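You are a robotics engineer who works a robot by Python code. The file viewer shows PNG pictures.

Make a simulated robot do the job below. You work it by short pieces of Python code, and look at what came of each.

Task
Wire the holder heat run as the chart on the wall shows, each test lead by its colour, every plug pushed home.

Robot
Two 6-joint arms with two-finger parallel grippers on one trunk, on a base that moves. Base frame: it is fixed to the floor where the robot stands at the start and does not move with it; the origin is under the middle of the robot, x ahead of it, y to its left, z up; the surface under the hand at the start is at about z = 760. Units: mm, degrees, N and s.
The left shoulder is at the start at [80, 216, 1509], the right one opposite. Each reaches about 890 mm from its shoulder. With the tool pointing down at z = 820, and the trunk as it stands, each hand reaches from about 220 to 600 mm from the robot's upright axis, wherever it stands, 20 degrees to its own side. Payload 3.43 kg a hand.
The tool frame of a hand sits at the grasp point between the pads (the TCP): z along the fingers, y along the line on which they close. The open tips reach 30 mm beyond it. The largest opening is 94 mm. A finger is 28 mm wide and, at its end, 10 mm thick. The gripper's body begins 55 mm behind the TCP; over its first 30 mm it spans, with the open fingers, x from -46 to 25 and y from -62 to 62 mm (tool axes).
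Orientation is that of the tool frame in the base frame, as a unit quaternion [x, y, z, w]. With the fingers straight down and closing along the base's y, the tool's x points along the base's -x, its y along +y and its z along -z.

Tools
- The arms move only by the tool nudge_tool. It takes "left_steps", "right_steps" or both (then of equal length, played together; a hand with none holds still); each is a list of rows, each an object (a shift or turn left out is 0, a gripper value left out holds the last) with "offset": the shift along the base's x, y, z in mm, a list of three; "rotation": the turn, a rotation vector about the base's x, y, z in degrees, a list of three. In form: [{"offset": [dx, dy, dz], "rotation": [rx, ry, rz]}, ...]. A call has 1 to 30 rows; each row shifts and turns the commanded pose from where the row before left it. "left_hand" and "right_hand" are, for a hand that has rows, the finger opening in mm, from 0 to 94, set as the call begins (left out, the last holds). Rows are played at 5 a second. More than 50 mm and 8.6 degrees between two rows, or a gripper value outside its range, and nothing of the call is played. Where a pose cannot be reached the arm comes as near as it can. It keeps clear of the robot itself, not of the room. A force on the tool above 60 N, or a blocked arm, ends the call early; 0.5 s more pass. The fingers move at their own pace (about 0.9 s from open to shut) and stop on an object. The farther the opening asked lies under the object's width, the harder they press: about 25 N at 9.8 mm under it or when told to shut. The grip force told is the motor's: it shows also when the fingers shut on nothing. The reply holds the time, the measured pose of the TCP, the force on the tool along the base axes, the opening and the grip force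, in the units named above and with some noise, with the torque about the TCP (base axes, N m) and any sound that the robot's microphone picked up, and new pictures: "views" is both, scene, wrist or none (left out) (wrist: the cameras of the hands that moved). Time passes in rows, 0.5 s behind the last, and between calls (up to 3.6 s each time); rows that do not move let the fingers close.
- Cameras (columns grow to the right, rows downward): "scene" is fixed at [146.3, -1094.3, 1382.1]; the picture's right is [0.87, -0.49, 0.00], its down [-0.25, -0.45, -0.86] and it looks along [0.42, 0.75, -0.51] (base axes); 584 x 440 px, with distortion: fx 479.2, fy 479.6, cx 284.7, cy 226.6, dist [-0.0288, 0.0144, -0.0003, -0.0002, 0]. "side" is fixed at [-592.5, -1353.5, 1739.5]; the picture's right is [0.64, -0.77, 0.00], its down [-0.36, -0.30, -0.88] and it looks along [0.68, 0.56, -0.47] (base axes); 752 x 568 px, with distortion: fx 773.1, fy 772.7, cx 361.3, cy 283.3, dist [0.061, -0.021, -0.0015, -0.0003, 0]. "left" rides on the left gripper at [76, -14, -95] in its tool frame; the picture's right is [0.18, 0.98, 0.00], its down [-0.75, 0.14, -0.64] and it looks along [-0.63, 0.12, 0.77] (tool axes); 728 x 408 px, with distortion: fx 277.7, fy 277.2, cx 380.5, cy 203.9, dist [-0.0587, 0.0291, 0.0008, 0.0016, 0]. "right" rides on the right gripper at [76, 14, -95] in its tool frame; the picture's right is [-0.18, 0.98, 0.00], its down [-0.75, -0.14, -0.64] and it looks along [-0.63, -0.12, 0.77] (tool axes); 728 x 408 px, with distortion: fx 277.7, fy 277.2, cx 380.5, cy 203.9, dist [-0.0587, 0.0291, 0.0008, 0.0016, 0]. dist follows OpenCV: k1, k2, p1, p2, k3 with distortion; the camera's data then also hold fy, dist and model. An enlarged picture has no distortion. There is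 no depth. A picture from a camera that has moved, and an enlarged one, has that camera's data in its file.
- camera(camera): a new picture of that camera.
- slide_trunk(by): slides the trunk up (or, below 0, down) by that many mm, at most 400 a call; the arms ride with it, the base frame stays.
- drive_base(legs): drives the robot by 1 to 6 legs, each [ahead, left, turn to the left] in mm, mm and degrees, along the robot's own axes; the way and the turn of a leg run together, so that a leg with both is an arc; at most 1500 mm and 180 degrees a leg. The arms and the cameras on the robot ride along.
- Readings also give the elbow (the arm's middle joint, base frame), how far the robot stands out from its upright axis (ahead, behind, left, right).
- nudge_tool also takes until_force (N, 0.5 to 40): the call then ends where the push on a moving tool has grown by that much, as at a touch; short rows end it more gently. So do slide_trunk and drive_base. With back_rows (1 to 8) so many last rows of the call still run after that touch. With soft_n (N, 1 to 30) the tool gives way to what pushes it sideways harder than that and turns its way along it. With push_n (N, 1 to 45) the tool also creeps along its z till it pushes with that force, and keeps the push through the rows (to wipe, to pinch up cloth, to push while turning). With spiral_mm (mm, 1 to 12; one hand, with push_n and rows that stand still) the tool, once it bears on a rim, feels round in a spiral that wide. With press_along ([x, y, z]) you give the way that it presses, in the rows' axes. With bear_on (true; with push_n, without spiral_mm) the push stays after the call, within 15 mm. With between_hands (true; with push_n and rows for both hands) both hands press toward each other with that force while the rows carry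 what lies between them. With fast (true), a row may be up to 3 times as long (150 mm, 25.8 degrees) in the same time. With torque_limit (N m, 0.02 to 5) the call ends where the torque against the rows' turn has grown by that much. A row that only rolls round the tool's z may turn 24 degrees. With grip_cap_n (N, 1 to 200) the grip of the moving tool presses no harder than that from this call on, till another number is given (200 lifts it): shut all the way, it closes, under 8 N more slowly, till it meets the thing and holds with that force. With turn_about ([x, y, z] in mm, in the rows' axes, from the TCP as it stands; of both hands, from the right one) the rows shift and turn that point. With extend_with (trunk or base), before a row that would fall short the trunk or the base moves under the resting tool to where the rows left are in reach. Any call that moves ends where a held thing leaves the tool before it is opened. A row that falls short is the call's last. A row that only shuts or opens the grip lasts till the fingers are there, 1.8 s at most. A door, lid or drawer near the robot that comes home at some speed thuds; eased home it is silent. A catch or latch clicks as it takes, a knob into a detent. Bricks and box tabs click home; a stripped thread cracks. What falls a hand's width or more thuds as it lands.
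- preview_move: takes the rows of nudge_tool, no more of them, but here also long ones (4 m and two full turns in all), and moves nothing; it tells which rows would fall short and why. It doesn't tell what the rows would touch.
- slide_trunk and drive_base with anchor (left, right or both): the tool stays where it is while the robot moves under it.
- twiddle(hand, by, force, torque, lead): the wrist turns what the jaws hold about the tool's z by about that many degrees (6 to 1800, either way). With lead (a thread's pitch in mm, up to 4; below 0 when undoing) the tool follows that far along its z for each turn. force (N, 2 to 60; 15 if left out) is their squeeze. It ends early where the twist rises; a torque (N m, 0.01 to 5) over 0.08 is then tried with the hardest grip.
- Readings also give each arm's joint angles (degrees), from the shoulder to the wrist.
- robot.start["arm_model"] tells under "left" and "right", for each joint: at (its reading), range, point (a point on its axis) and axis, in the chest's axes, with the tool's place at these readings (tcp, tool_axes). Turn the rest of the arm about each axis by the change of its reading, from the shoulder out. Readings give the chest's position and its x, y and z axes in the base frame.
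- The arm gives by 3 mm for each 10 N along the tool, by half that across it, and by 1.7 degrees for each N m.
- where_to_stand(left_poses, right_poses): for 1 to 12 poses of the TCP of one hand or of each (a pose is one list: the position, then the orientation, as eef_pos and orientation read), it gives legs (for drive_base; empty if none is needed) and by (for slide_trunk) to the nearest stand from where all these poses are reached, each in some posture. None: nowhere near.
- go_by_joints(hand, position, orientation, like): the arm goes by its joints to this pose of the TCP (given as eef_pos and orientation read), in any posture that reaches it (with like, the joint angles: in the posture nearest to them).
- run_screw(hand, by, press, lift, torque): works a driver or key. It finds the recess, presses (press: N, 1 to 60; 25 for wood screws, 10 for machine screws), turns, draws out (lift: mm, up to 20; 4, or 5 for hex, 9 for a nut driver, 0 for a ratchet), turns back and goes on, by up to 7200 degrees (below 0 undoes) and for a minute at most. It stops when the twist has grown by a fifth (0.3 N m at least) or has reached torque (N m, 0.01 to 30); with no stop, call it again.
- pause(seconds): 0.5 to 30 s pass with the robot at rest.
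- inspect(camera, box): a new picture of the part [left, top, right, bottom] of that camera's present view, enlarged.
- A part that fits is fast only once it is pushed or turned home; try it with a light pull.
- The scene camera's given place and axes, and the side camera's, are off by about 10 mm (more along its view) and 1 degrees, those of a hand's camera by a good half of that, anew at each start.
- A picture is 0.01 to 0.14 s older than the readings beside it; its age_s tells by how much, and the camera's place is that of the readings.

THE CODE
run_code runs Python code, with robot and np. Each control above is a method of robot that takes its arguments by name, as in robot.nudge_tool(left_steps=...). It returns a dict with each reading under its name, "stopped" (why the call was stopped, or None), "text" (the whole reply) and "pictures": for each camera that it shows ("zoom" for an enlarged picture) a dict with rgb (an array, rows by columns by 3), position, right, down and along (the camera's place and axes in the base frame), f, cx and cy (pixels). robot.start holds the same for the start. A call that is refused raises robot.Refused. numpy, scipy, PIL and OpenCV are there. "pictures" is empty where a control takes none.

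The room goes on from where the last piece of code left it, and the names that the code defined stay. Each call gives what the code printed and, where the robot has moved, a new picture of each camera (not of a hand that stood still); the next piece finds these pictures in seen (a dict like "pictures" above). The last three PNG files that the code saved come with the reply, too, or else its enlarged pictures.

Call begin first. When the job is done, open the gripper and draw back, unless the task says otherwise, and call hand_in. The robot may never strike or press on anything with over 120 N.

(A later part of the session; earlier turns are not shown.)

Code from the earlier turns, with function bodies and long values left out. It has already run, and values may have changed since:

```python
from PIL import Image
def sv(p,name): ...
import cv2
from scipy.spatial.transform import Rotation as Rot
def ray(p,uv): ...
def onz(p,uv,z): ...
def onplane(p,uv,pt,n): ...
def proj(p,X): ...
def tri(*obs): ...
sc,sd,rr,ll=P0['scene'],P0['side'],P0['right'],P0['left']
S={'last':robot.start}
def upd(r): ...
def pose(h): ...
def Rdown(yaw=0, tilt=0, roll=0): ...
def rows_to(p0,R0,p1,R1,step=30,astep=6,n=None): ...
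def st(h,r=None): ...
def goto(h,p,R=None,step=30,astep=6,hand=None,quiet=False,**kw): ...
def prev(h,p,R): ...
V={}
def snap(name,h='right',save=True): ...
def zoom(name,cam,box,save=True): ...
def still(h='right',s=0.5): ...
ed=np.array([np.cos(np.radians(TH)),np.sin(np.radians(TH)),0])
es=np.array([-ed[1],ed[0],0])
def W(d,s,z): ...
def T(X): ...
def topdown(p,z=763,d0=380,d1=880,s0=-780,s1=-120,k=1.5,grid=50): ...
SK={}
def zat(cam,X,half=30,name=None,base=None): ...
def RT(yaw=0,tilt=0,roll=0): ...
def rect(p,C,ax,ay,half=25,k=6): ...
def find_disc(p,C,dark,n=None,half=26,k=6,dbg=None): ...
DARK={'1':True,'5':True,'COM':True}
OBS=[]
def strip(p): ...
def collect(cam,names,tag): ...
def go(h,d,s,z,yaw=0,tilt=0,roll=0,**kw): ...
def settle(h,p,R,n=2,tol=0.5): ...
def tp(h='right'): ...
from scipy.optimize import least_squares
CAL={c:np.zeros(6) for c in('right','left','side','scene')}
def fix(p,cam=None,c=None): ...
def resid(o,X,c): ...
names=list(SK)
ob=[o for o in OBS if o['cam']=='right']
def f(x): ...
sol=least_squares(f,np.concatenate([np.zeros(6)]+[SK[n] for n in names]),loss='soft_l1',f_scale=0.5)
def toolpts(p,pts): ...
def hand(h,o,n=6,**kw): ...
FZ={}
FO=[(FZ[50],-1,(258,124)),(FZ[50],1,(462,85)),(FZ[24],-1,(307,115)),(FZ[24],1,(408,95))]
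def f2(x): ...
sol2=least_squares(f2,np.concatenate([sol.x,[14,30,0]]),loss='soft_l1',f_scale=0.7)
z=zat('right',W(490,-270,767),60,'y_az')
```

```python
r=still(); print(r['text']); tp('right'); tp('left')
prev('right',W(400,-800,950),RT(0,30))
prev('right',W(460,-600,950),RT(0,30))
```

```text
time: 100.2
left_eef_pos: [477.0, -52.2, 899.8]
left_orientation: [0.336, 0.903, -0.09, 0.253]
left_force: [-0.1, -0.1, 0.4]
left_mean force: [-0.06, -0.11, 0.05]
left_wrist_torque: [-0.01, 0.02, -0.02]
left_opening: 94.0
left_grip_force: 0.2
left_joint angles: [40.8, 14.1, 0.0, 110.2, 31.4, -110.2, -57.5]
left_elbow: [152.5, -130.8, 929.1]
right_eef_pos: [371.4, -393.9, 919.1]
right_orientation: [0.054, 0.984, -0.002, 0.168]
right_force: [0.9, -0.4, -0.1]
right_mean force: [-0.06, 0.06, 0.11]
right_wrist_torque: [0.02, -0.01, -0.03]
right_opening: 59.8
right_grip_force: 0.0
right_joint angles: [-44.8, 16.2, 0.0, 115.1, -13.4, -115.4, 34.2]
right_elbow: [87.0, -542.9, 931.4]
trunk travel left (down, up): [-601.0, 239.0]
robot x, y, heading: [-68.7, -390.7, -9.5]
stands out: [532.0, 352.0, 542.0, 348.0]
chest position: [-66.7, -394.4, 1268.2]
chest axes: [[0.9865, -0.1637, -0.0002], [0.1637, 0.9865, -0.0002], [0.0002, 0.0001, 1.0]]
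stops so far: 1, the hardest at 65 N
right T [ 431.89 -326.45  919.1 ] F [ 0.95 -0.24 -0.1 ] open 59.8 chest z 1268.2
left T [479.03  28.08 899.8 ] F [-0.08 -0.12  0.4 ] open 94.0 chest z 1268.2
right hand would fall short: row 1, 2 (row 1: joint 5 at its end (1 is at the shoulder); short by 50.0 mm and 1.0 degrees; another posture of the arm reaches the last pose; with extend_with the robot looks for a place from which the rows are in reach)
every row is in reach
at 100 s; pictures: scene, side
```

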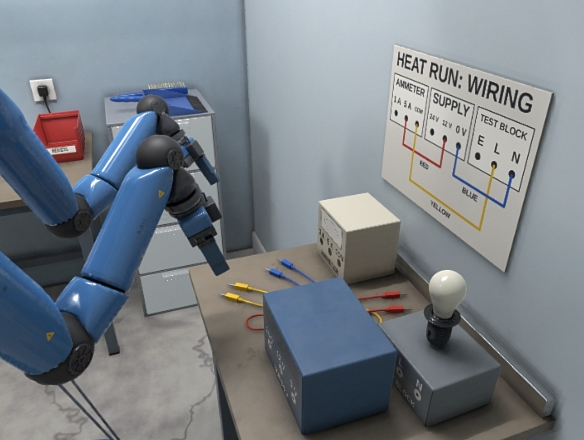

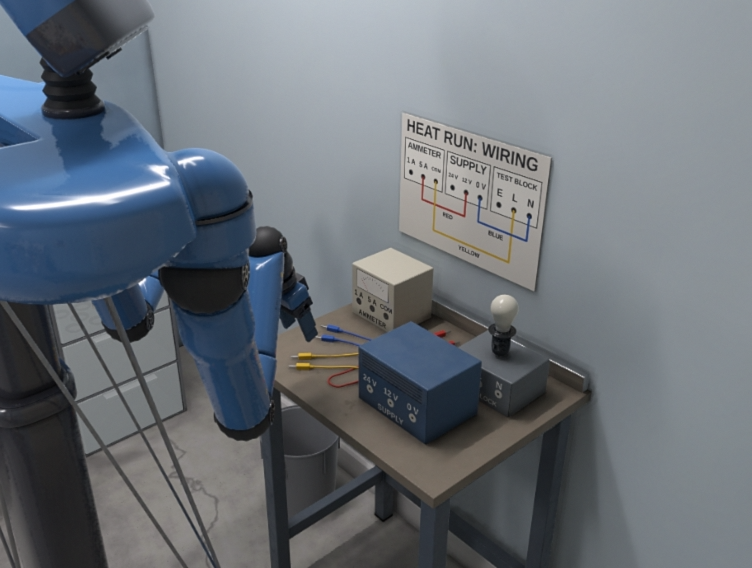

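```python
AM=robot.start['arm_model']
def fk(h,q):
    m=AM[h]; R=np.eye(3); t=np.zeros(3); pts=[]
    for i in range(7):
        p=np.array(m['point'][i]); pts.append(R@p+t)
        a=np.array(m['axis'][i])
        if np.linalg.norm(a)<0.5: continue
        Ri=Rot.from_rotvec(a/np.linalg.norm(a)*np.radians(q[i]-m['at'][i])).as_matrix()
        t=R@(p-Ri@p)+t; R=R@Ri
    return R@np.array(m['tcp'])+t,R@np.array(m['tool_axes']).T,pts
def ik(h,p,R,cz=None,q0=None):
    c=np.array(S['last']['chest position'],float); A=np.array(S['last']['chest axes']).T
    if cz is not None:c[2]=cz
    pl=A.T@(np.array(p)-c); Rl=A.T@R.as_matrix()
    q0=np.array(S['last'][h+'_joint angles'] if q0 is None else q0,float); idx=[0,1,3,4,5,6]
    def f(x):
        q=q0.copy(); q[idx]=x; a,b,_=fk(h,q)
        return np.concatenate([a-pl,200*Rot.from_matrix(b@Rl.T).as_rotvec()])
    s=least_squares(f,q0[idx],bounds=([-180,-180,2,-360,-180,-400],[180,180,179,360,180,400])); q=q0.copy(); q[idx]=s.x
    rg=np.array(AM[h]['range']); mg=np.minimum(q-rg[:,0],rg[:,1]-q)[idx]
    pts=[A@x+c for x in fk(h,q)[2]]
    return q,np.linalg.norm(s.fun),mg.min(),pts
def path_check(h,poses,cz=None):
    q=np.array(S['last'][h+'_joint angles'],float)
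    for a in poses:
        q,e,m,pts=ik(h,W(*a[:3]),RT(*a[3:]),cz,q)
        print(a,np.round(q).astype(int),'err %.1f margin %.0f'%(e,m),'elbow',np.round(T(pts[3])),'wrist',np.round(T(pts[5])))
class Halt(Exception): pass
def goto(h,p,R=None,step=30,astep=6,hand=None,quiet=True,tol=7,allow_stop=False,**kw):
    p0,R0=pose(h)
    if R is None:R=R0
    rows=rows_to(p0,R0,p,R,step,astep)
    pv=robot.preview_move(**{h+'_steps':rows_to(p0,R0,p,R,n=min(30,len(rows)))})['text']
    if 'every row is in reach' not in pv: raise Halt(pv)
    while rows:
        a={h+'_steps':rows[:30]}; rows=rows[30:]
        if hand is not None:a[h+'_hand']=hand
        r=upd(robot.nudge_tool(**a,**kw))
        for ln in r['text'].split('\n'):
            if 'sound' in ln or 'heard' in ln: print(ln)
        if r['stopped']:
            if allow_stop: return r
            st(h,r); raise Halt(r['stopped'])
    p1,R1=pose(h); e=np.linalg.norm(p1-np.array(p)); ea=np.degrees((R1*R.inv()).magnitude())
    if e>tol or ea>2:
        still(s=1); p1,R1=pose(h); e=np.linalg.norm(p1-np.array(p)); ea=np.degrees((R1*R.inv()).magnitude())
        if e>tol or ea>2: st(h); raise Halt('off by %.1f mm %.1f deg'%(e,ea))
    if not quiet: tp(h)
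    return r
def fitcam(cam,prior=(10,1)):
    ob=[o for o in OBS if o['cam']==cam]
    s=least_squares(lambda c:np.concatenate([resid(o,SK[o['n']],c) for o in ob]+[c[:3]/prior[0],c[3:]/prior[1]]),CAL[cam],loss='soft_l1')
    CAL[cam]=s.x; print(cam,s.x,'n',len(ob),'rms',np.std(s.fun[:-6]))
fitcam('left');fitcam('side');fitcam('scene')
path_check('right',[(470,-270,850,0,10,0),(490,-260,850,70,10,0),(500,-255,850,145,20,0),(505,-255,790,145,20,0),(520,-270,830,70,20,0),(650,-292,830,0,20,0),(690,-292,830,0,20,0),(690,-244,830,0,20,0),(780,-440,790,-10,20,0)])
print()
path_check('right',[(470,-270,850,0,10,0),(490,-260,850,70,10,0),(500,-255,850,145,20,0),(505,-255,790,145,20,0),(520,-270,830,70,20,0),(650,-292,830,0,20,0),(690,-292,830,0,20,0),(690,-244,830,0,20,0),(780,-440,790,-10,20,0)],cz=1310)
```

```text
left [ 2.09  3.53 -3.52  0.31  0.21 -0.67] n 20 rms 0.6746583597442919
side [ -4.36  -3.18 -12.2   -0.27   0.44   0.17] n 4 rms 0.7438648776588775
scene [ -5.57 -12.24 -45.89   0.73  -0.15  -0.01] n 2 rms 0.41595225653531404
(470, -270, 850, 0, 10, 0) [ -44   25    0   88   -7 -107   42] err 0.0 margin 8 elbow [ 216. -483.  957.] wrist [ 434. -270. 1052.]
(490, -260, 850, 70, 10, 0) [ -39   28    0   84    5 -104  -29] err 0.0 margin 11 elbow [ 238. -487.  966.] wrist [ 478. -293. 1052.]
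(500, -255, 850, 145, 20, 0) [ -34   39    0   64   20 -109 -106] err 0.0 margin 6 elbow [ 293. -472. 1010.] wrist [ 557. -295. 1043.]
(505, -255, 790, 145, 20, 0) [ -33   40    0   51   19  -98 -110] err 0.0 margin 17 elbow [ 297. -471. 1014.] wrist [ 562. -295.  983.]
(520, -270, 830, 70, 20, 0) [-34  25   0  83  12 -92 -34] err 0.0 margin 23 elbow [ 236. -510.  956.] wrist [ 496. -336. 1023.]
(650, -292, 830, 0, 20, 0) [-33  43   0  52 -11 -79  34] err 0.0 margin 36 elbow [ 312. -466. 1030.] wrist [ 580. -292. 1023.]
(690, -292, 830, 0, 20, 0) [-31  54   0  31 -11 -68  34] err 0.0 margin 29 elbow [ 351. -453. 1087.] wrist [ 620. -292. 1023.]
(690, -244, 830, 0, 20, 0) [-34  63   0  12 -13 -57  39] err 12.0 margin 10 elbow [ 361. -423. 1138.] wrist [ 607. -254. 1024.]
(780, -440, 790, -10, 20, 0) [-16  60   0  12 -11 -50  31] err 26.7 margin 10 elbow [ 399. -522. 1118.] wrist [ 678. -440.  986.]

(470, -270, 850, 0, 10, 0) [ -44   24    0   83   -7 -100   43] err 0.0 margin 15 elbow [ 209. -489.  994.] wrist [ 434. -270. 1052.]
(490, -260, 850, 70, 10, 0) [-39  27   0  79   5 -97 -30] err 0.0 margin 18 elbow [ 232. -492. 1003.] wrist [ 478. -293. 1052.]
(500, -255, 850, 145, 20, 0) [ -34   39    0   57   19 -102 -108] err 0.0 margin 13 elbow [ 292. -473. 1050.] wrist [ 557. -295. 1043.]
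(505, -255, 790, 145, 20, 0) [ -33   42    0   40   19  -89 -113] err 0.0 margin 26 elbow [ 305. -466. 1066.] wrist [ 562. -295.  983.]
(520, -270, 830, 70, 20, 0) [-34  24   0  77  12 -85 -35] err 0.0 margin 30 elbow [ 232. -514.  995.] wrist [ 496. -336. 1023.]
(650, -292, 830, 0, 20, 0) [-33  44   0  42 -11 -70  35] err 0.0 margin 40 elbow [ 315. -463. 1077.] wrist [ 580. -292. 1023.]
(690, -292, 830, 0, 20, 0) [-31  59   0  12 -12 -54  36] err 6.0 margin 10 elbow [ 364. -445. 1158.] wrist [ 613. -296. 1024.]
(690, -244, 830, 0, 20, 0) [-34  60   0  12 -13 -52  40] err 24.9 margin 10 elbow [ 354. -428. 1159.] wrist [ 595. -264. 1027.]
(780, -440, 790, -10, 20, 0) [-16  56   0  12 -11 -45  32] err 41.9 margin 10 elbow [ 390. -525. 1140.] wrist [ 661. -446.  991.]
at 100 s; pictures: none, as the robot has not moved
```

```python
print('cabinet',T(onz(ll,(519,100),0)),T(onz(ll,(622,190),0)),'bin',T(onz(ll,(372,70),300)))
go('left',470,0,890,-10,35,0,quiet=False)
r=upd(robot.drive_base(legs=[[35,130,0]])); print(r['stopped'],r['robot x, y, heading'],r['stands out']); still(s=1); tp('right'); tp('left')
path_check('right',[(500,-255,850,0,15,0),(490,-260,850,70,20,0),(500,-255,850,145,20,0),(505,-255,790,145,20,0),(520,-270,830,70,20,0),(650,-292,830,0,20,0),(690,-292,830,0,20,0),(690,-244,830,0,20,0),(780,-440,790,-10,20,0)],cz=1310)
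```

```text
cabinet [634.68 690.45   0.  ] [ 836.68 1539.68    0.  ] bin [670.32  42.46 300.  ]
left T [471.76   0.89 891.5 ] F [-0.67  0.39 -0.1 ] open 94.0 chest z 1268.2
None [-11.0, -274.7, -9.5] [510.0, 365.0, 478.0, 371.0]
right T [ 466.85 -199.13  918.8 ] F [-1.59 -0.17 -0.3 ] open 59.8 chest z 1269.5
left T [506.08 127.79 890.9 ] F [-0.26 -0.86 -0.9 ] open 94.0 chest z 1269.5
(500, -255, 850, 0, 15, 0) [ -35   10    0  103   -9 -100   33] err 0.0 margin 15 elbow [ 196. -432.  960.] wrist [ 447. -255. 1048.]
(490, -260, 850, 70, 20, 0) [-25   7   0 106  14 -98 -41] err 0.0 margin 17 elbow [ 187. -455.  955.] wrist [ 466. -326. 1043.]
(500, -255, 850, 145, 20, 0) [ -23   22    0   85   19 -116 -114] err 0.0 margin -1 elbow [ 269. -421.  987.] wrist [ 558. -295. 1043.]
(505, -255, 790, 145, 20, 0) [ -23   22    0   74   18 -106 -118] err 0.0 margin 9 elbow [ 269. -422.  987.] wrist [ 563. -295.  983.]
(520, -270, 830, 70, 20, 0) [-22  10   0  98  15 -94 -45] err 0.0 margin 21 elbow [ 205. -452.  959.] wrist [ 496. -336. 1023.]
(650, -292, 830, 0, 20, 0) [-23  25   0  76  -8 -83  23] err 0.0 margin 32 elbow [ 286. -416.  997.] wrist [ 580. -292. 1023.]
(690, -292, 830, 0, 20, 0) [-21  32   0  65  -7 -78  22] err 0.0 margin 37 elbow [ 322. -408. 1021.] wrist [ 620. -292. 1023.]
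(690, -244, 830, 0, 20, 0) [-26  36   0  58  -9 -76  27] err 0.0 margin 39 elbow [ 332. -383. 1037.] wrist [ 620. -244. 1023.]
(780, -440, 790, -10, 20, 0) [ -6  52   0  20  -7 -53  19] err 0.0 margin 18 elbow [ 423. -457. 1117.] wrist [ 711. -428.  983.]
at 104 s; pictures: scene, right, left, side
```

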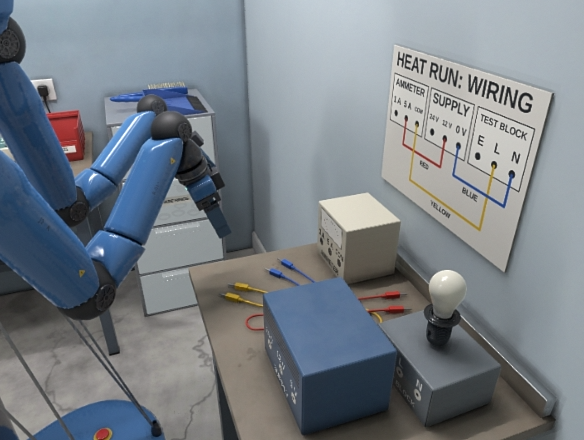

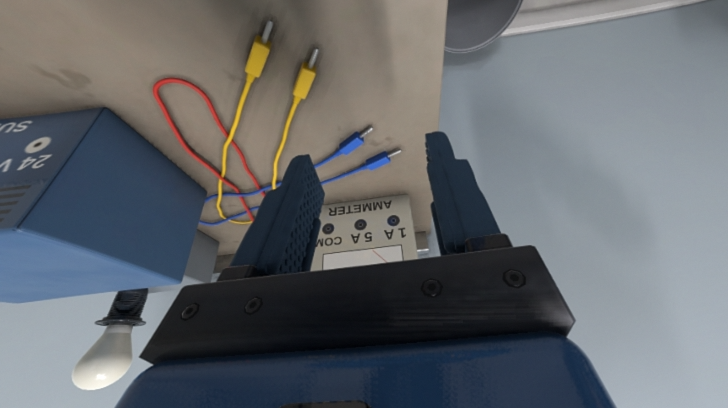

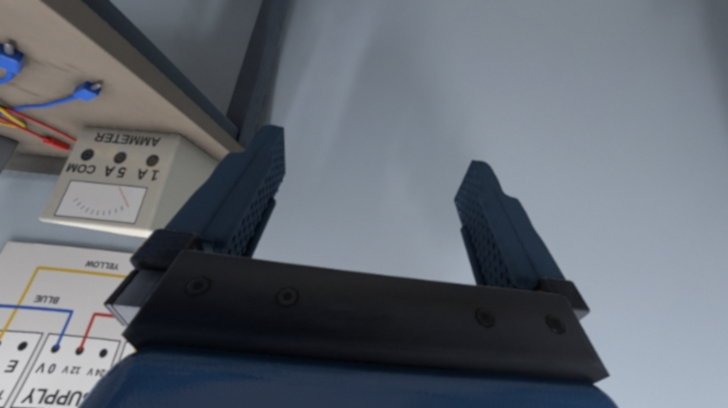

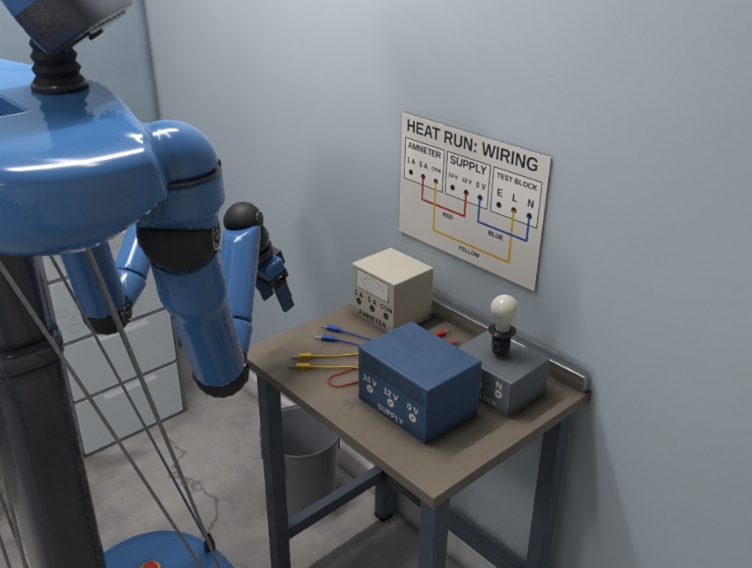

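```python
_zoom=zoom
def zoom(name,cam,box,save=True):
    p=_zoom(name,cam,box,save); p['cam']=cam; return p
zs=zoom('a','scene',[250,200,450,420])
zd=zoom('b','side',[330,270,560,450])
```

```text
at 104 s; pictures: a.png, b.png
```

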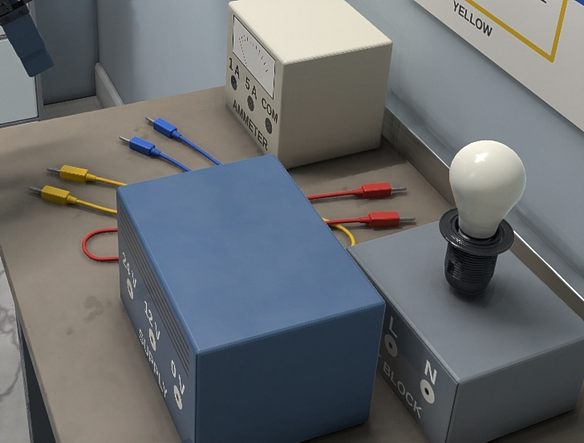

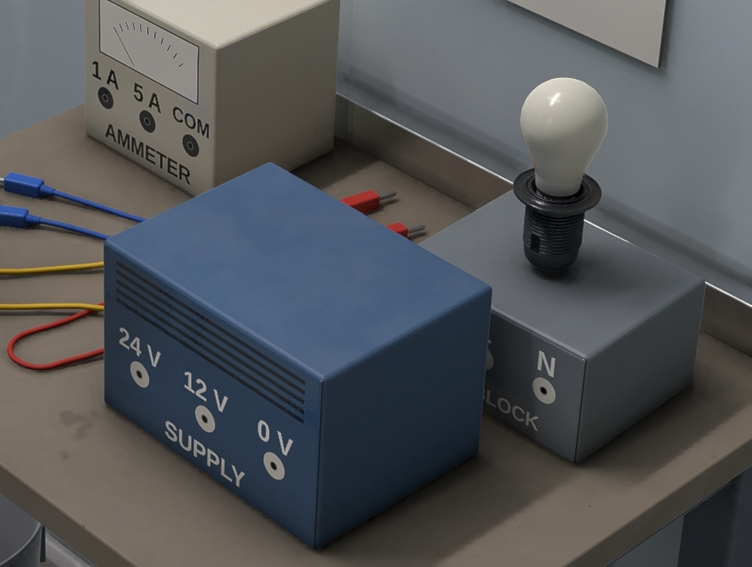

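```python
OBS[:]=[o for o in OBS if o['cam'] not in('scene','side')]
for n,uv in {'1':(234,81),'5':(251,103),'COM':(268,125),'24':(130,289),'12':(153,340),'0':(178,399),'N':(428,391)}.items(): OBS.append(dict(cam='scene',n=n,p=strip(zs),uv=np.array(uv,float),tag='m'))
for n,uv in {'1':(106,97),'5':(148,121),'COM':(191,145),'24':(139,374),'12':(205,419),'0':(274,465),'N':(543,391)}.items(): OBS.append(dict(cam='side',n=n,p=strip(zd),uv=np.array(uv,float),tag='m'))
CAL['scene'][:]=0; fitcam('scene'); fitcam('side')
def zat(cam,X,half=30,name=None,base=None):
    p=fix(base or robot.camera(camera=cam)['pictures'][cam],cam)
    H,Wd=p['rgb'].shape[:2]
    u,v=proj(p,X)[0]; hw=half*Wd/H
    l=int(np.clip(u-hw,0,Wd-2*hw)); t=int(np.clip(v-half,0,H-2*half))
    return zoom(name or 'tmp',cam,[l,t,l+int(2*hw),t+int(2*half)],save=name is not None)
def collect(cam,names,tag):
    base=robot.camera(camera=cam)['pictures'][cam]; fb=fix(base,cam); H,Wd=base['rgb'].shape[:2]; out=[]; res={}
    for n in names:
        X=SK[n]; c=X-fb['position']
        if c@fb['along']<40: continue
        u,v=proj(fb,X)[0]
        if not(25<u<Wd-25 and 20<v<H-20): continue
        half=max(H/12,base['f']*26/(c@fb['along']))
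        z=zat(cam,X,min(half,150),base=base)
        try: uv,s_,rad,el,Xp=find_disc(fix(z),X,DARK.get(n,False),half=22)
        except Exception as e: continue
        ok=s_>0.8 and 8<rad<10.5 and el[1]/el[0]<1.1
        if ok:
            out.append('%s:%s r%.2f'%(n,T(Xp-X)[1:],rad)); o=dict(cam=cam,n=n,p=strip(z),uv=uv,tag=tag); OBS.append(o); res[n]=o
    print(cam,tag,' '.join(out)); return res
collect('scene',SK,'c1');collect('side',SK,'s1');collect('right',SK,'r9');collect('left',SK,'l9')
OBS[:]=[o for o in OBS if o['tag']!='m' or o['cam']=='scene']
fitcam('scene'); fitcam('side')
A,B=fix(zs),fix(zd)
START={}
for n,a,b in [('supFLt',(117,188),(104,241)),('supFRt',(196,351),(323,380)),('supBRt',(385,302),(492,287)),('supBLt',(274,154),(271,162)),('tbFRt',(459,382),(585,359)),('amFRt',(282,60),(218,47)),('bulb',(487,178),(564,120)),('flange',(477,231),(556,193)),('amFLb',(226,111),(86,135))]:
    X,e=tri((A,a),(B,b)); START[n]=T(X); print(n,T(X),e)
print('L',T(onplane(A,(391,345),SK['N'],ed)))
SK0={k:v.copy() for k,v in SK.items()}
Image.fromarray(np.zeros((8,8,3),np.uint8)).save('n.png')
```

```text
scene [  3.52 -20.83 -40.91   0.04  -0.86   0.03] n 7 rms 0.7520268547881036
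side [-0.39 -8.04 -6.34 -0.51  0.26 -0.05] n 7 rms 0.9438983248145535
scene c1 24:[ 2.96 -1.34] r9.25 12:[0.51 0.08] r9.24 0:[-0.3   0.75] r9.30 COM:[-1.13 -0.01] r9.26 5:[-0.88 -0.55] r9.27 1:[ 1.3  -1.98] r9.25 N:[ 3.38 -2.68] r9.53
side s1 24:[ 0.34 -0.24] r9.12 12:[-0.68 -0.29] r9.12 0:[-0.86 -0.17] r9.17 COM:[ 0.39 -0.36] r9.10 5:[ 0.53 -0.52] r9.10 1:[ 1.19 -0.75] r9.12 N:[ 3.4  -1.24] r9.25
right r9 24:[-3.68 -0.  ] r9.28 COM:[-0.88  1.31] r9.09 5:[-1.01  1.18] r9.09 1:[-1.52  1.37] r9.11
left l9 COM:[-0.33  2.95] r8.94 5:[-0.99  2.72] r8.98 1:[-3.09  2.92] r9.04
scene [  4.48 -21.45 -44.1    0.04  -0.93   0.  ] n 14 rms 0.6848459962100046
side [-0.9  -8.42 -6.61 -0.51  0.3   0.07] n 7 rms 0.7508498376035786
supFLt [ 496.34 -444.81  892.36] [0.82 0.82]
supFRt [ 496.57 -639.69  892.24] [1.62 1.62]
supBRt [ 650.85 -636.65  886.4 ] [0.72 0.72]
supBLt [ 647.86 -442.51  889.66] [0.75 0.75]
tbFRt [ 691.78 -684.49  836.7 ] [0.7 0.7]
amFRt [ 711.64 -321.66  907.13] [2.22 2.22]
bulb [ 752.92 -602.26  952.82] [0.61 0.61]
flange [ 758.46 -597.6   892.88] [0.78 0.78]
amFLb [ 712.34 -176.85  759.51] [5.32 5.32]
L [ 684.17 -607.85  798.84]
at 104 s; pictures: n.png
```

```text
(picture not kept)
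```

```python
OBS[:]=[o for o in OBS if o['tag'] not in('m','l4','l5','l6')]
cams=['right','left','scene','side']; tags=sorted({o['tag'] for o in OBS if o['cam'] in('right','left')})
for o in OBS:
    p=o['p']; M=np.stack([p['right'],p['down'],p['along']],1); U,_,Vt=np.linalg.svd(M); o['M']=U@Vt
    o['xy']=(o['uv']-[p['cx'],p['cy']])/p['f']
def gres(x,fs):
    C=x[:28].reshape(4,7); Xs=x[28:49].reshape(7,3); D=x[49:52]; E=x[52:].reshape(-1,6)
    Rc=Rot.from_rotvec(C[:,3:6],degrees=True).as_matrix(); Re=Rot.from_rotvec(E[:,3:],degrees=True).as_matrix()
    out=[]
    for o in OBS:
        i=cams.index(o['cam']); pos=o['p']['position']+o['M']@C[i,:3]; M=o['M']@Rc[i]
        if o['tag'] in tags:
            j=tags.index(o['tag']); pos=pos+E[j,:3]; M=Re[j]@M
        c=M.T@(Xs[names.index(o['n'])]-pos); out.append((c[:2]/c[2]*(1+C[i,6])-o['xy'])*c[2]/0.25)
    for z,sg,uv in FO:
        X=toolpts(z,[[D[0],sg*(z['op']/2+D[2]),D[1]]])[0]; q=fix(z,c=C[0,:6]); q['f']=q['f']*(1+C[0,6])
        out.append((proj(q,X)[0]-uv)*0.17/0.5)
    out+=[[(D[0]-13.5),(D[1]-29.5),D[2]/1.5],(E[:,:3]/1.0).ravel(),(E[:,3:]/0.15).ravel(),(C[:,:3]/np.array([[5],[5],[12],[12]])).ravel(),(C[:,3:6]/np.array([[.5],[.5],[1],[1]])).ravel(),C[:,6]/fs]
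    out+=[(Xs[[0,1,3,4],2]-Xs[[1,2,4,5],2])/0.1]
    return np.concatenate(out)
for fs in(1e-5,0.015):
    x0=np.concatenate([np.concatenate([CAL[c],[0]]) for c in cams]+[SK[n] for n in names]+[[14,30,0],np.zeros(6*len(tags))])
    g=least_squares(gres,x0,args=(fs,),x_scale='jac',max_nfev=20); print('cost',g.cost,len(g.fun))
    print(g.x[:28].reshape(4,7)*[1,1,1,1,1,1,100]); print(T(g.x[28:49].reshape(7,3)),g.x[49:52])
    if fs<1e-3: g0=g
print(dict(zip(tags,np.round(g.x[52:].reshape(-1,6),1).tolist())))
```

```text
cost 15.193508810223639 287
[[  5.15   1.32  -5.65  -0.06  -0.13   0.06  -0.  ]
 [  2.6    0.55  -1.12  -0.     0.06  -0.28  -0.  ]
 [  4.31  -4.57 -29.75   0.87  -0.93  -0.    -0.  ]
 [  2.5   -4.68   2.64  -0.43   0.16   0.14   0.  ]]
[[ 495.05 -480.53  806.78]
 [ 494.85 -542.39  806.79]
 [ 494.65 -604.27  806.79]
 [ 713.52 -291.32  806.23]
 [ 713.06 -243.39  806.22]
 [ 712.61 -195.45  806.22]
 [ 677.24 -662.64  806.97]] [14.   29.63  0.88]
cost 14.534696271697253 287
[[  5.15   1.31  -5.8   -0.06  -0.13   0.06   0.04]
 [  2.64   0.54  -0.85  -0.01   0.07  -0.27  -0.1 ]
 [  5.29  -4.7  -23.19   0.88  -1.     0.05  -0.93]
 [  2.07  -4.86   1.14  -0.44   0.18   0.14   0.1 ]]
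[[ 494.98 -480.56  806.83]
 [ 494.79 -542.41  806.84]
 [ 494.6  -604.27  806.84]
 [ 713.6  -291.31  806.2 ]
 [ 713.13 -243.37  806.19]
 [ 712.68 -195.42  806.19]
 [ 677.2  -662.66  807.01]] [14.01 29.63  0.89]
{'a0': [-0.4, -1.3, -0.4, -0.1, 0.0, 0.0], 'a1': [0.0, 0.7, -0.2, 0.1, 0.0, 0.0], 'a2': [-0.1, 0.0, -0.3, -0.0, 0.0, 0.0], 'a3': [0.3, 0.5, -0.5, 0.1, 0.0, 0.1], 'a4': [0.6, 1.0, 0.5, -0.0, -0.0, -0.0], 'b1': [-1.1, 0.5, 0.9, 0.1, -0.1, 0.0], 'b2': [-0.1, -0.8, -0.2, -0.0, 0.0, -0.1], 'b3': [0.6, -0.1, 0.8, 0.0, -0.1, -0.0], 'b4': [-0.4, -0.0, -0.1, -0.0, 0.0, -0.0], 'b5': [0.2, 0.1, -0.1, 0.0, -0.0, 0.0], 'b6': [-0.3, -0.2, -0.5, -0.0, 0.1, -0.0], 'l0': [-0.1, -0.2, -0.1, -0.0, 0.0, -0.0], 'l1': [0.1, 0.2, -0.3, 0.0, 0.0, 0.0], 'l2': [0.4, -0.0, 0.6, -0.1, -0.0, 0.1], 'l3': [-0.1, -0.3, -0.1, -0.0, 0.0, -0.0], 'l9': [-0.1, -0.0, -0.1, 0.0, 0.0, -0.0], 'r9': [0.3, -0.2, -0.1, -0.0, -0.0, 0.0]}
at 104 s; pictures: none, as the robot has not moved
```

```python
for i,c in enumerate(cams): CAL[c]=g0.x[7*i:7*i+6].copy()
for i,n in enumerate(names): SK[n]=g0.x[28+3*i:31+3*i].copy()
SK0={k:v.copy() for k,v in SK.items()}
A,B=fix(zs),fix(zd)
for n,a,b in [('supFLt',(117,188),(104,241)),('supFRt',(196,351),(323,380)),('supBRt',(385,302),(492,287)),('supBLt',(274,154),(271,162)),('tbFRt',(459,382),(585,359)),('amFRt',(282,60),(218,47)),('bulb',(487,178),(564,120)),('flange',(477,231),(556,193))]:
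    X,e=tri((A,a),(B,b)); START[n]=T(X); print(n,T(X),e)
SK['L']=onplane(A,(391,345),SK['N'],ed); print('L',T(SK['L'])); SK0['L']=SK['L'].copy()
def trunk_to(z):
    r=upd(robot.slide_trunk(by=float(z-S['last']['chest position'][2])))
    if r['stopped']: raise Halt(r['stopped'])
    still(s=0.8)
trunk_to(1330)
go('right',500,-255,860,0,15,0,hand=40)
go('right',500,-255,850,70,15,0)
go('right',510,-260,830,144,20,0,quiet=False); still(s=1.2)
z=zat('right',W(500,-253,767),50,'a')
Image.fromarray(topdown(fix(z),z=766,d0=450,d1=550,s0=-310,s1=-210,k=7,grid=10)).save('td.png')
```

```text
supFLt [ 497.04 -443.89  889.41] [0.26 0.26]
supFRt [ 495.39 -640.06  891.49] [0.79 0.79]
supBRt [ 643.14 -640.77  890.4 ] [0.27 0.27]
supBLt [ 644.81 -444.27  889.4 ] [0.11 0.11]
tbFRt [ 682.53 -687.69  842.4 ] [0.21 0.21]
amFRt [ 708.68 -323.37  906.47] [1.49 1.49]
bulb [ 738.49 -611.33  959.27] [0.57 0.57]
flange [ 745.23 -605.18  899.93] [0.28 0.28]
L [ 677.24 -610.22  803.66]
right T [ 509.44 -259.07  832.6 ] F [-0.1  -0.02  0.3 ] open 39.9 chest z 1329.2
at 115 s; pictures: scene, right, left, side, a.png, td.png
```

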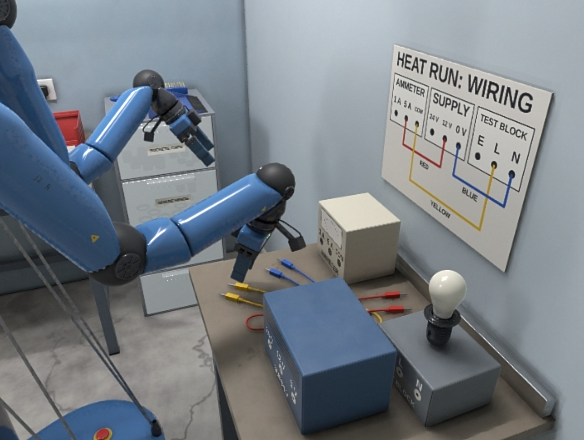

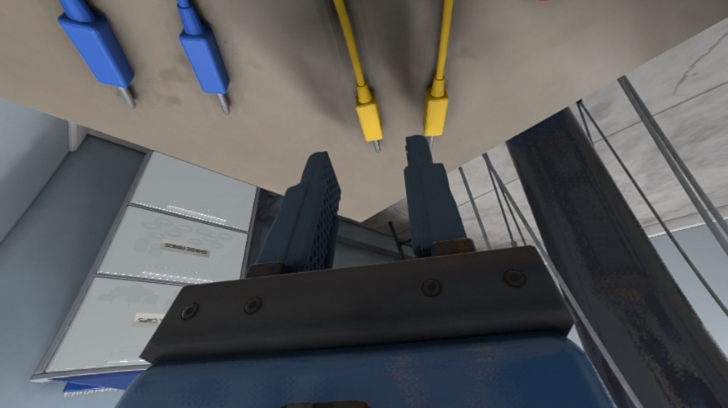

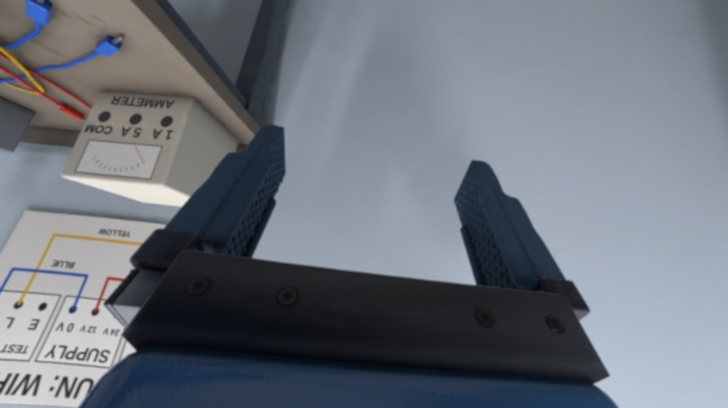

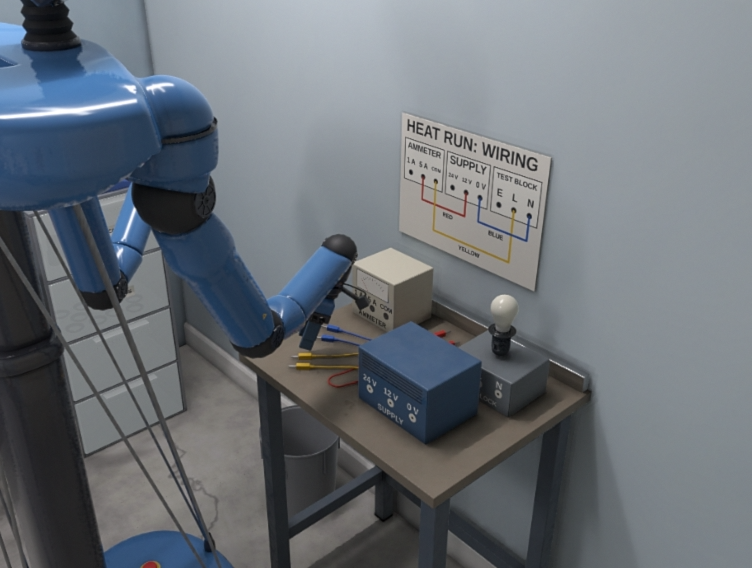

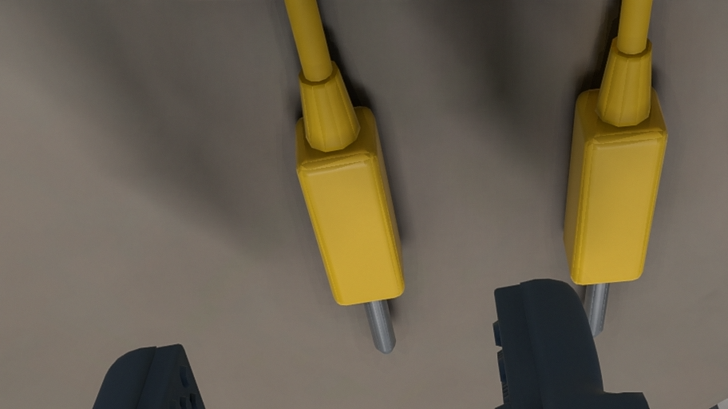

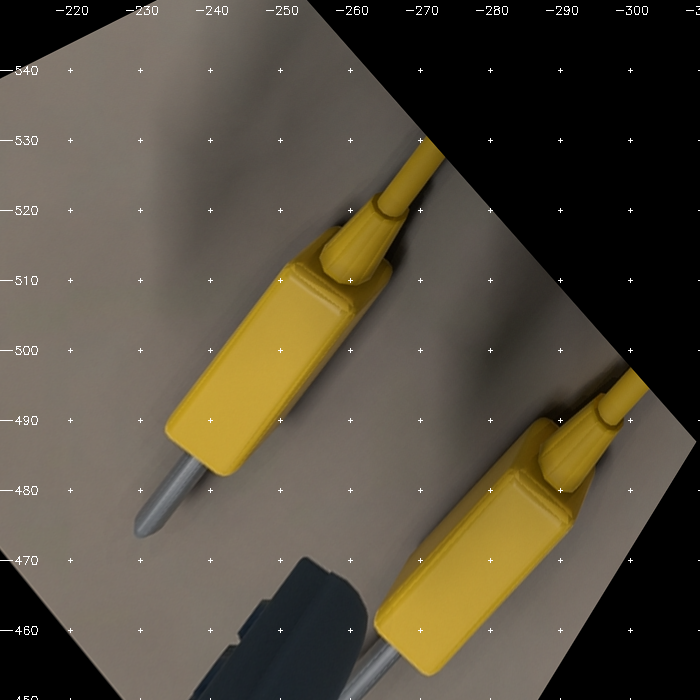

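```python
pa,pb=fix(V['y_az']),fix(V['a']); V['y_b']=V['a']
for n,a,b in [('tip',(504,119),(387,352)),('relief end',(376,325),(317,71)),('top F1',(483,213),(336,304)),('top F2',(437,193),(405,293)),('top R1',(416,312),(300,167)),('top R2',(376,293),(376,152))]:
    X,e=tri((pa,a),(pb,b)); print(n,T(X),e)
for n,a,b in [('tip2',(353,18),(595,336)),('relief end2',(219,243),(632,44))]:
    X,e=tri((pa,a),(pb,b)); print(n,T(X),e)
```

```text
tip [ 475.87 -233.28  768.95] [1.09 1.09]
relief end [ 521.99 -268.09  769.02] [0.75 0.75]
top F1 [ 494.1  -239.94  773.36] [0.95 0.95]
top F2 [ 487.37 -249.08  773.58] [0.89 0.89]
top R1 [ 516.46 -257.78  774.14] [0.84 0.84]
top R2 [ 509.81 -266.14  773.57] [0.7 0.7]
tip2 [ 450.14 -260.02  769.08] [0.95 0.95]
relief end2 [ 493.   -298.77  769.03] [0.83 0.83]
at 115 s; pictures: none, as the robot has not moved
```

```python
ZP=769.0; TILT=20; BACK=44.8
def dirv(yaw): return np.cos(np.radians(yaw))*ed+np.sin(np.radians(yaw))*es
def fine(h,p,R,n=3,tol=0.4):
    for i in range(n):
        still(s=0.6); p0,R0=pose(h)
        if np.linalg.norm(p0-p)<tol and np.degrees((R*R0.inv()).magnitude())<0.25: return
        goto(h,p,R)
    still(s=0.6)
def guarded(h,vec,F=3,stepmm=1.5,**kw):
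    vec=np.array(vec,float); n=int(min(30,max(1,np.ceil(np.linalg.norm(vec)/stepmm))))
    r=upd(robot.nudge_tool(**{h+'_steps':[{'offset':(vec/n).tolist()}]*n},until_force=F,**kw))
    print('guarded:',r['stopped']); 
    for ln in r['text'].split('\n'):
        if 'sound' in ln or 'heard' in ln: print(ln)
    tp(h); return r
tip=W(475.9,-233.3,ZP); yaw=143
G=tip-BACK*dirv(yaw); G[2]=808
R=RT(yaw,TILT)
goto('right',G,R,hand=26); fine('right',G,R); tp()
zat('right',tip-25*dirv(yaw),55,'a')
guarded('right',[0,0,-15],F=2.5,stepmm=0.7)
r=still(s=1); print(r['right_mean force']); tp()
zat('right',tip-25*dirv(yaw),55,'b')
```

```text
right T [ 510.99 -259.82  806.7 ] F [ 0.33 -0.15 -0.4 ] open 25.8 chest z 1329.2
guarded: None
right T [ 510.13 -260.17  792.9 ] F [-1.07 -0.28  0.5 ] open 25.8 chest z 1329.2
[-0.02, -0.08, -0.17]
right T [ 510.02 -260.09  792.9 ] F [ 0.23 -1.38 -0.1 ] open 25.8 chest z 1329.2
at 126 s; pictures: scene, right, side, a.png, b.png
```

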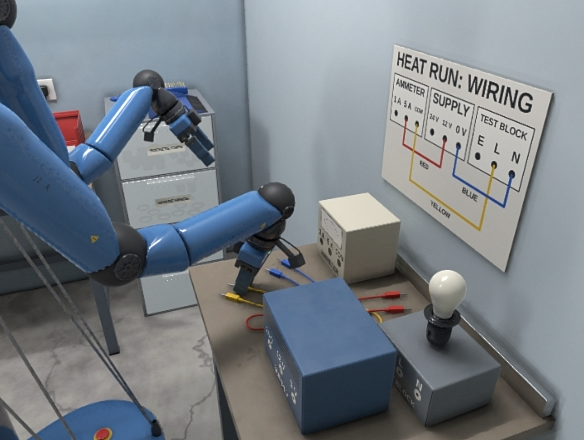

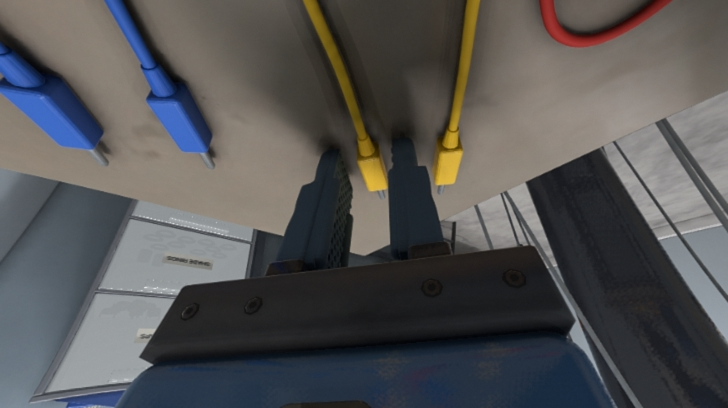

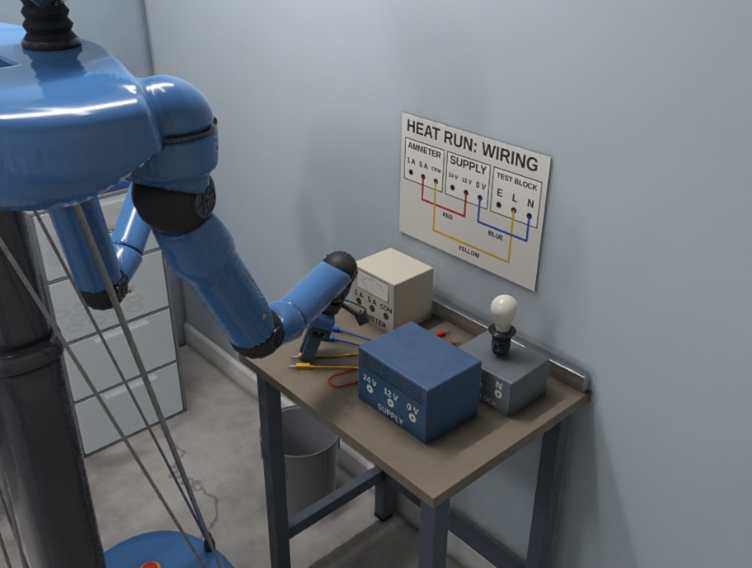

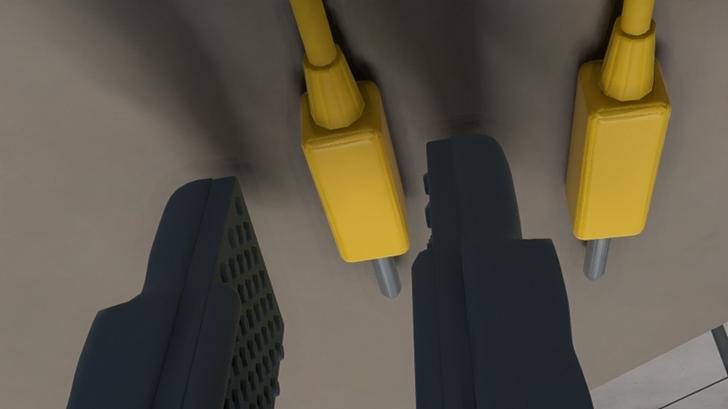

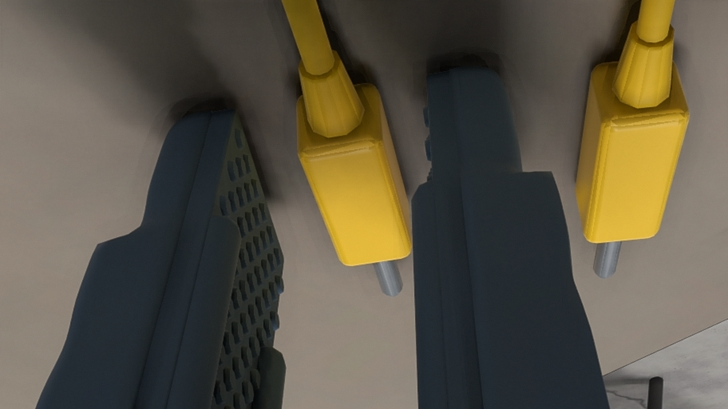

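```python
pc,pd=fix(V['a']),fix(V['b'])
print(T(tri((pb,(387,352)),(pc,(393,297)),(pd,(394,295)))[0]), T(tri((pb,(317,71)),(pc,(322,56)),(pd,(318,64)))[0]))
guarded('right',[0,0,-6],F=2.5,stepmm=0.4)
r=still(s=1); print(r['right_mean force']); tp()
zat('right',tip-25*dirv(yaw),55,'c')
```

```text
[ 476.73 -233.37  770.  ] [ 522.22 -267.92  769.4 ]
guarded: stopped in row 4 (right hand): the force on the tool changed by as much as was asked; the commanded pose now lies on the row's line, as far along as the tool got
right T [ 511.14 -260.71  793.1 ] F [0.02 0.51 1.9 ] open 25.8 chest z 1329.2
[-0.02, 0.07, 0.93]
right T [ 511.22 -260.59  793.1 ] F [-0.38  0.44  1.1 ] open 25.8 chest z 1329.2
at 128 s; pictures: scene, side, c.png
```

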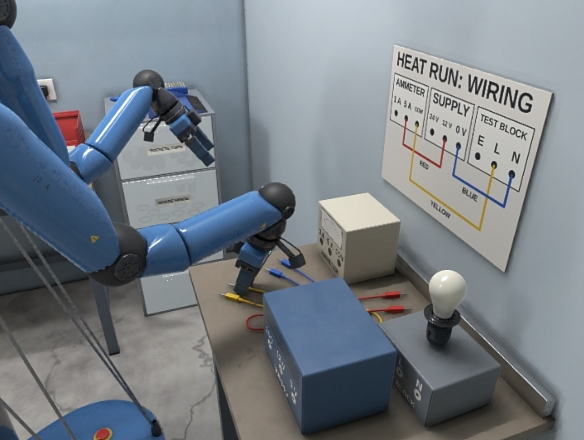

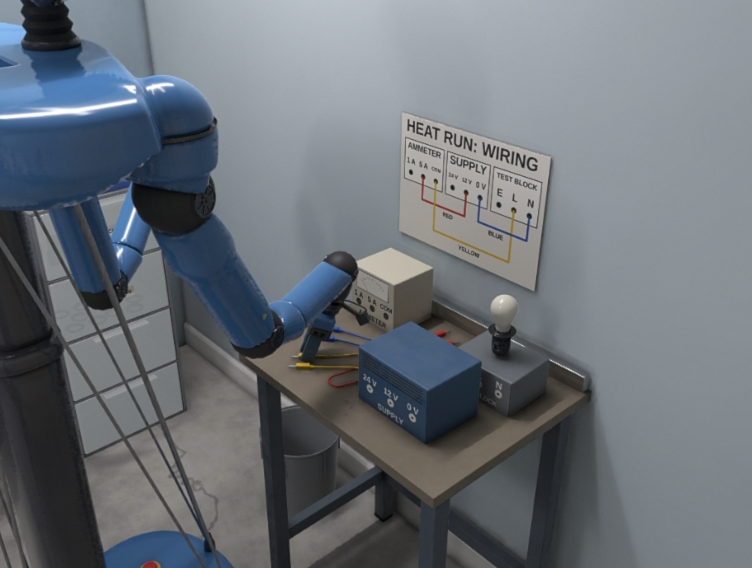

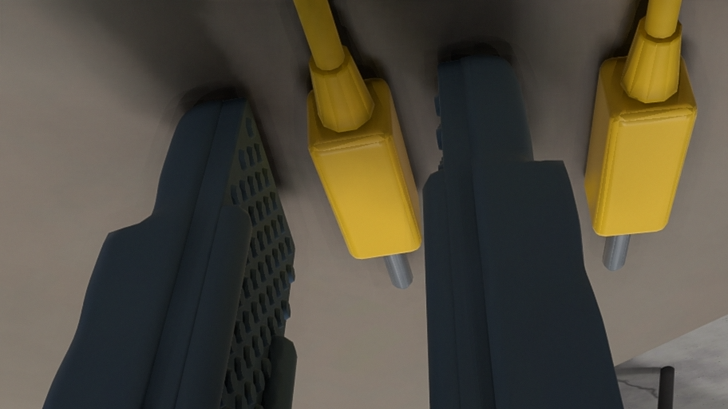

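```python
def nudge(h,off=(0,0,0),n=1,hold=0,rot=(0,0,0),**kw):
    rows=[{'offset':(np.array(off,float)/n).tolist(),'rotation':(np.array(rot,float)/n).tolist()}]*n+[{}]*hold
    r=upd(robot.nudge_tool(**{h+'_steps':rows},**kw))
    for ln in r['text'].split('\n'):
        if 'sound' in ln or 'heard' in ln: print(ln)
    if r['stopped']: print('STOP',r['stopped'])
    return r
nudge('right',[0,0,0.8],hold=2)
r=hand('right',0,n=6); st('right'); print(r.get('right_mean force'))
GR=pose('right')
zat('right',tip-25*dirv(yaw),55,'a')
nudge('right',[0,0,30],n=4,hold=2); st('right')
zoom('b','right',[280,110,470,220])
```

```text
right pos [460.2, -342.2, 794.0] F [0.2, -0.1, 1.2] open 10.7 g 25.2 J [-22.2, 21.9, 0.0, 71.1, 17.5, -103.0, -118.7] stop None
[-0.37, -0.1, 0.48]
right pos [460.4, -340.2, 820.7] F [-0.2, 0.0, 0.4] open 10.7 g 25.1 J [-22.3, 21.8, 0.0, 76.3, 18.0, -107.9, -116.9] stop None
at 132 s; pictures: scene, right, side, a.png, b.png
```

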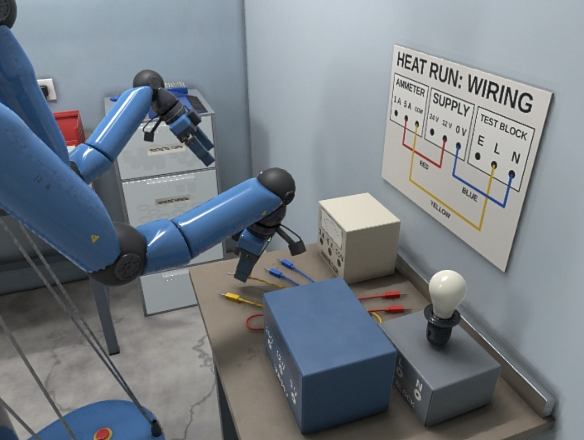

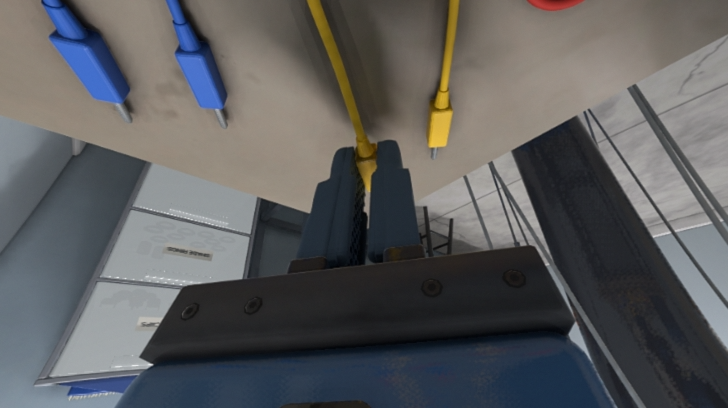

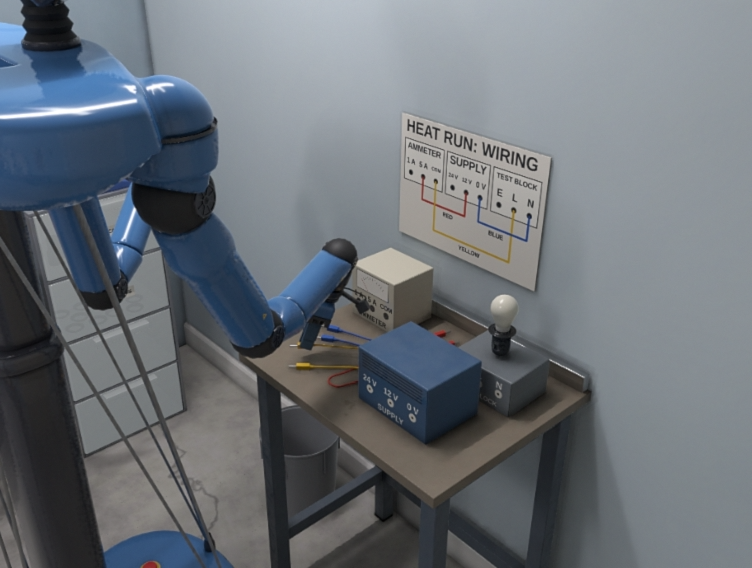

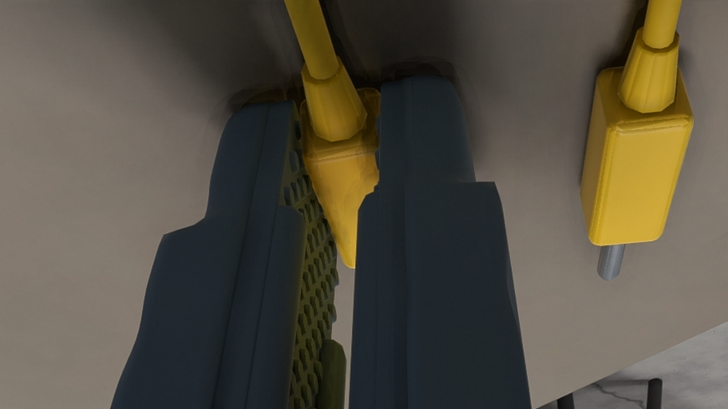

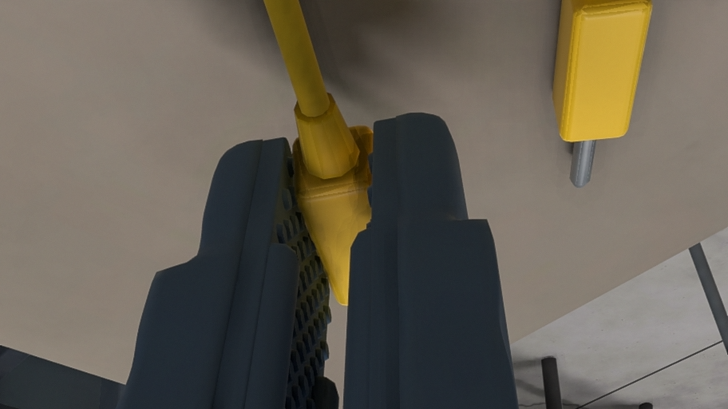

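```python
go('right',540,-265,850,100,15,0,step=15,astep=5); tp()
go('right',580,-275,865,50,18,0,step=15,astep=5); tp()
go('right',630,-291,845,0.5,20,0,step=15,astep=5); tp()
path_check('left',[(560,20,880,-40,40,0),(640,-20,860,-70,45,0),(660,-60,850,-80,45,0)])
```

```text
right T [ 539.46 -265.05  852.7 ] F [ 0.2  -0.57 -0.2 ] open 10.6 chest z 1329.2
right T [ 581.5  -276.19  865.5 ] F [ 0.31 -0.05  0.2 ] open 10.7 chest z 1329.2
right T [ 629.28 -290.02  844.  ] F [ 0.53 -0.11 -0.1 ] open 10.7 chest z 1329.2
(560, 20, 880, -40, 40, 0) [ 25   5   0 104  36 -89 -59] err 0.0 margin 26 elbow [176. -28. 971.] wrist [ 459.  105. 1037.]
(640, -20, 860, -70, 45, 0) [ 20  25   0  70  45 -93 -87] err 0.0 margin 22 elbow [ 290.    7. 1016.] wrist [ 590.  116. 1005.]
(660, -60, 850, -80, 45, 0) [ 15  32   0  57  45 -93 -95] err 0.0 margin 22 elbow [ 329.    1. 1040.] wrist [635.  83. 995.]
at 139 s; pictures: scene, right, side
```

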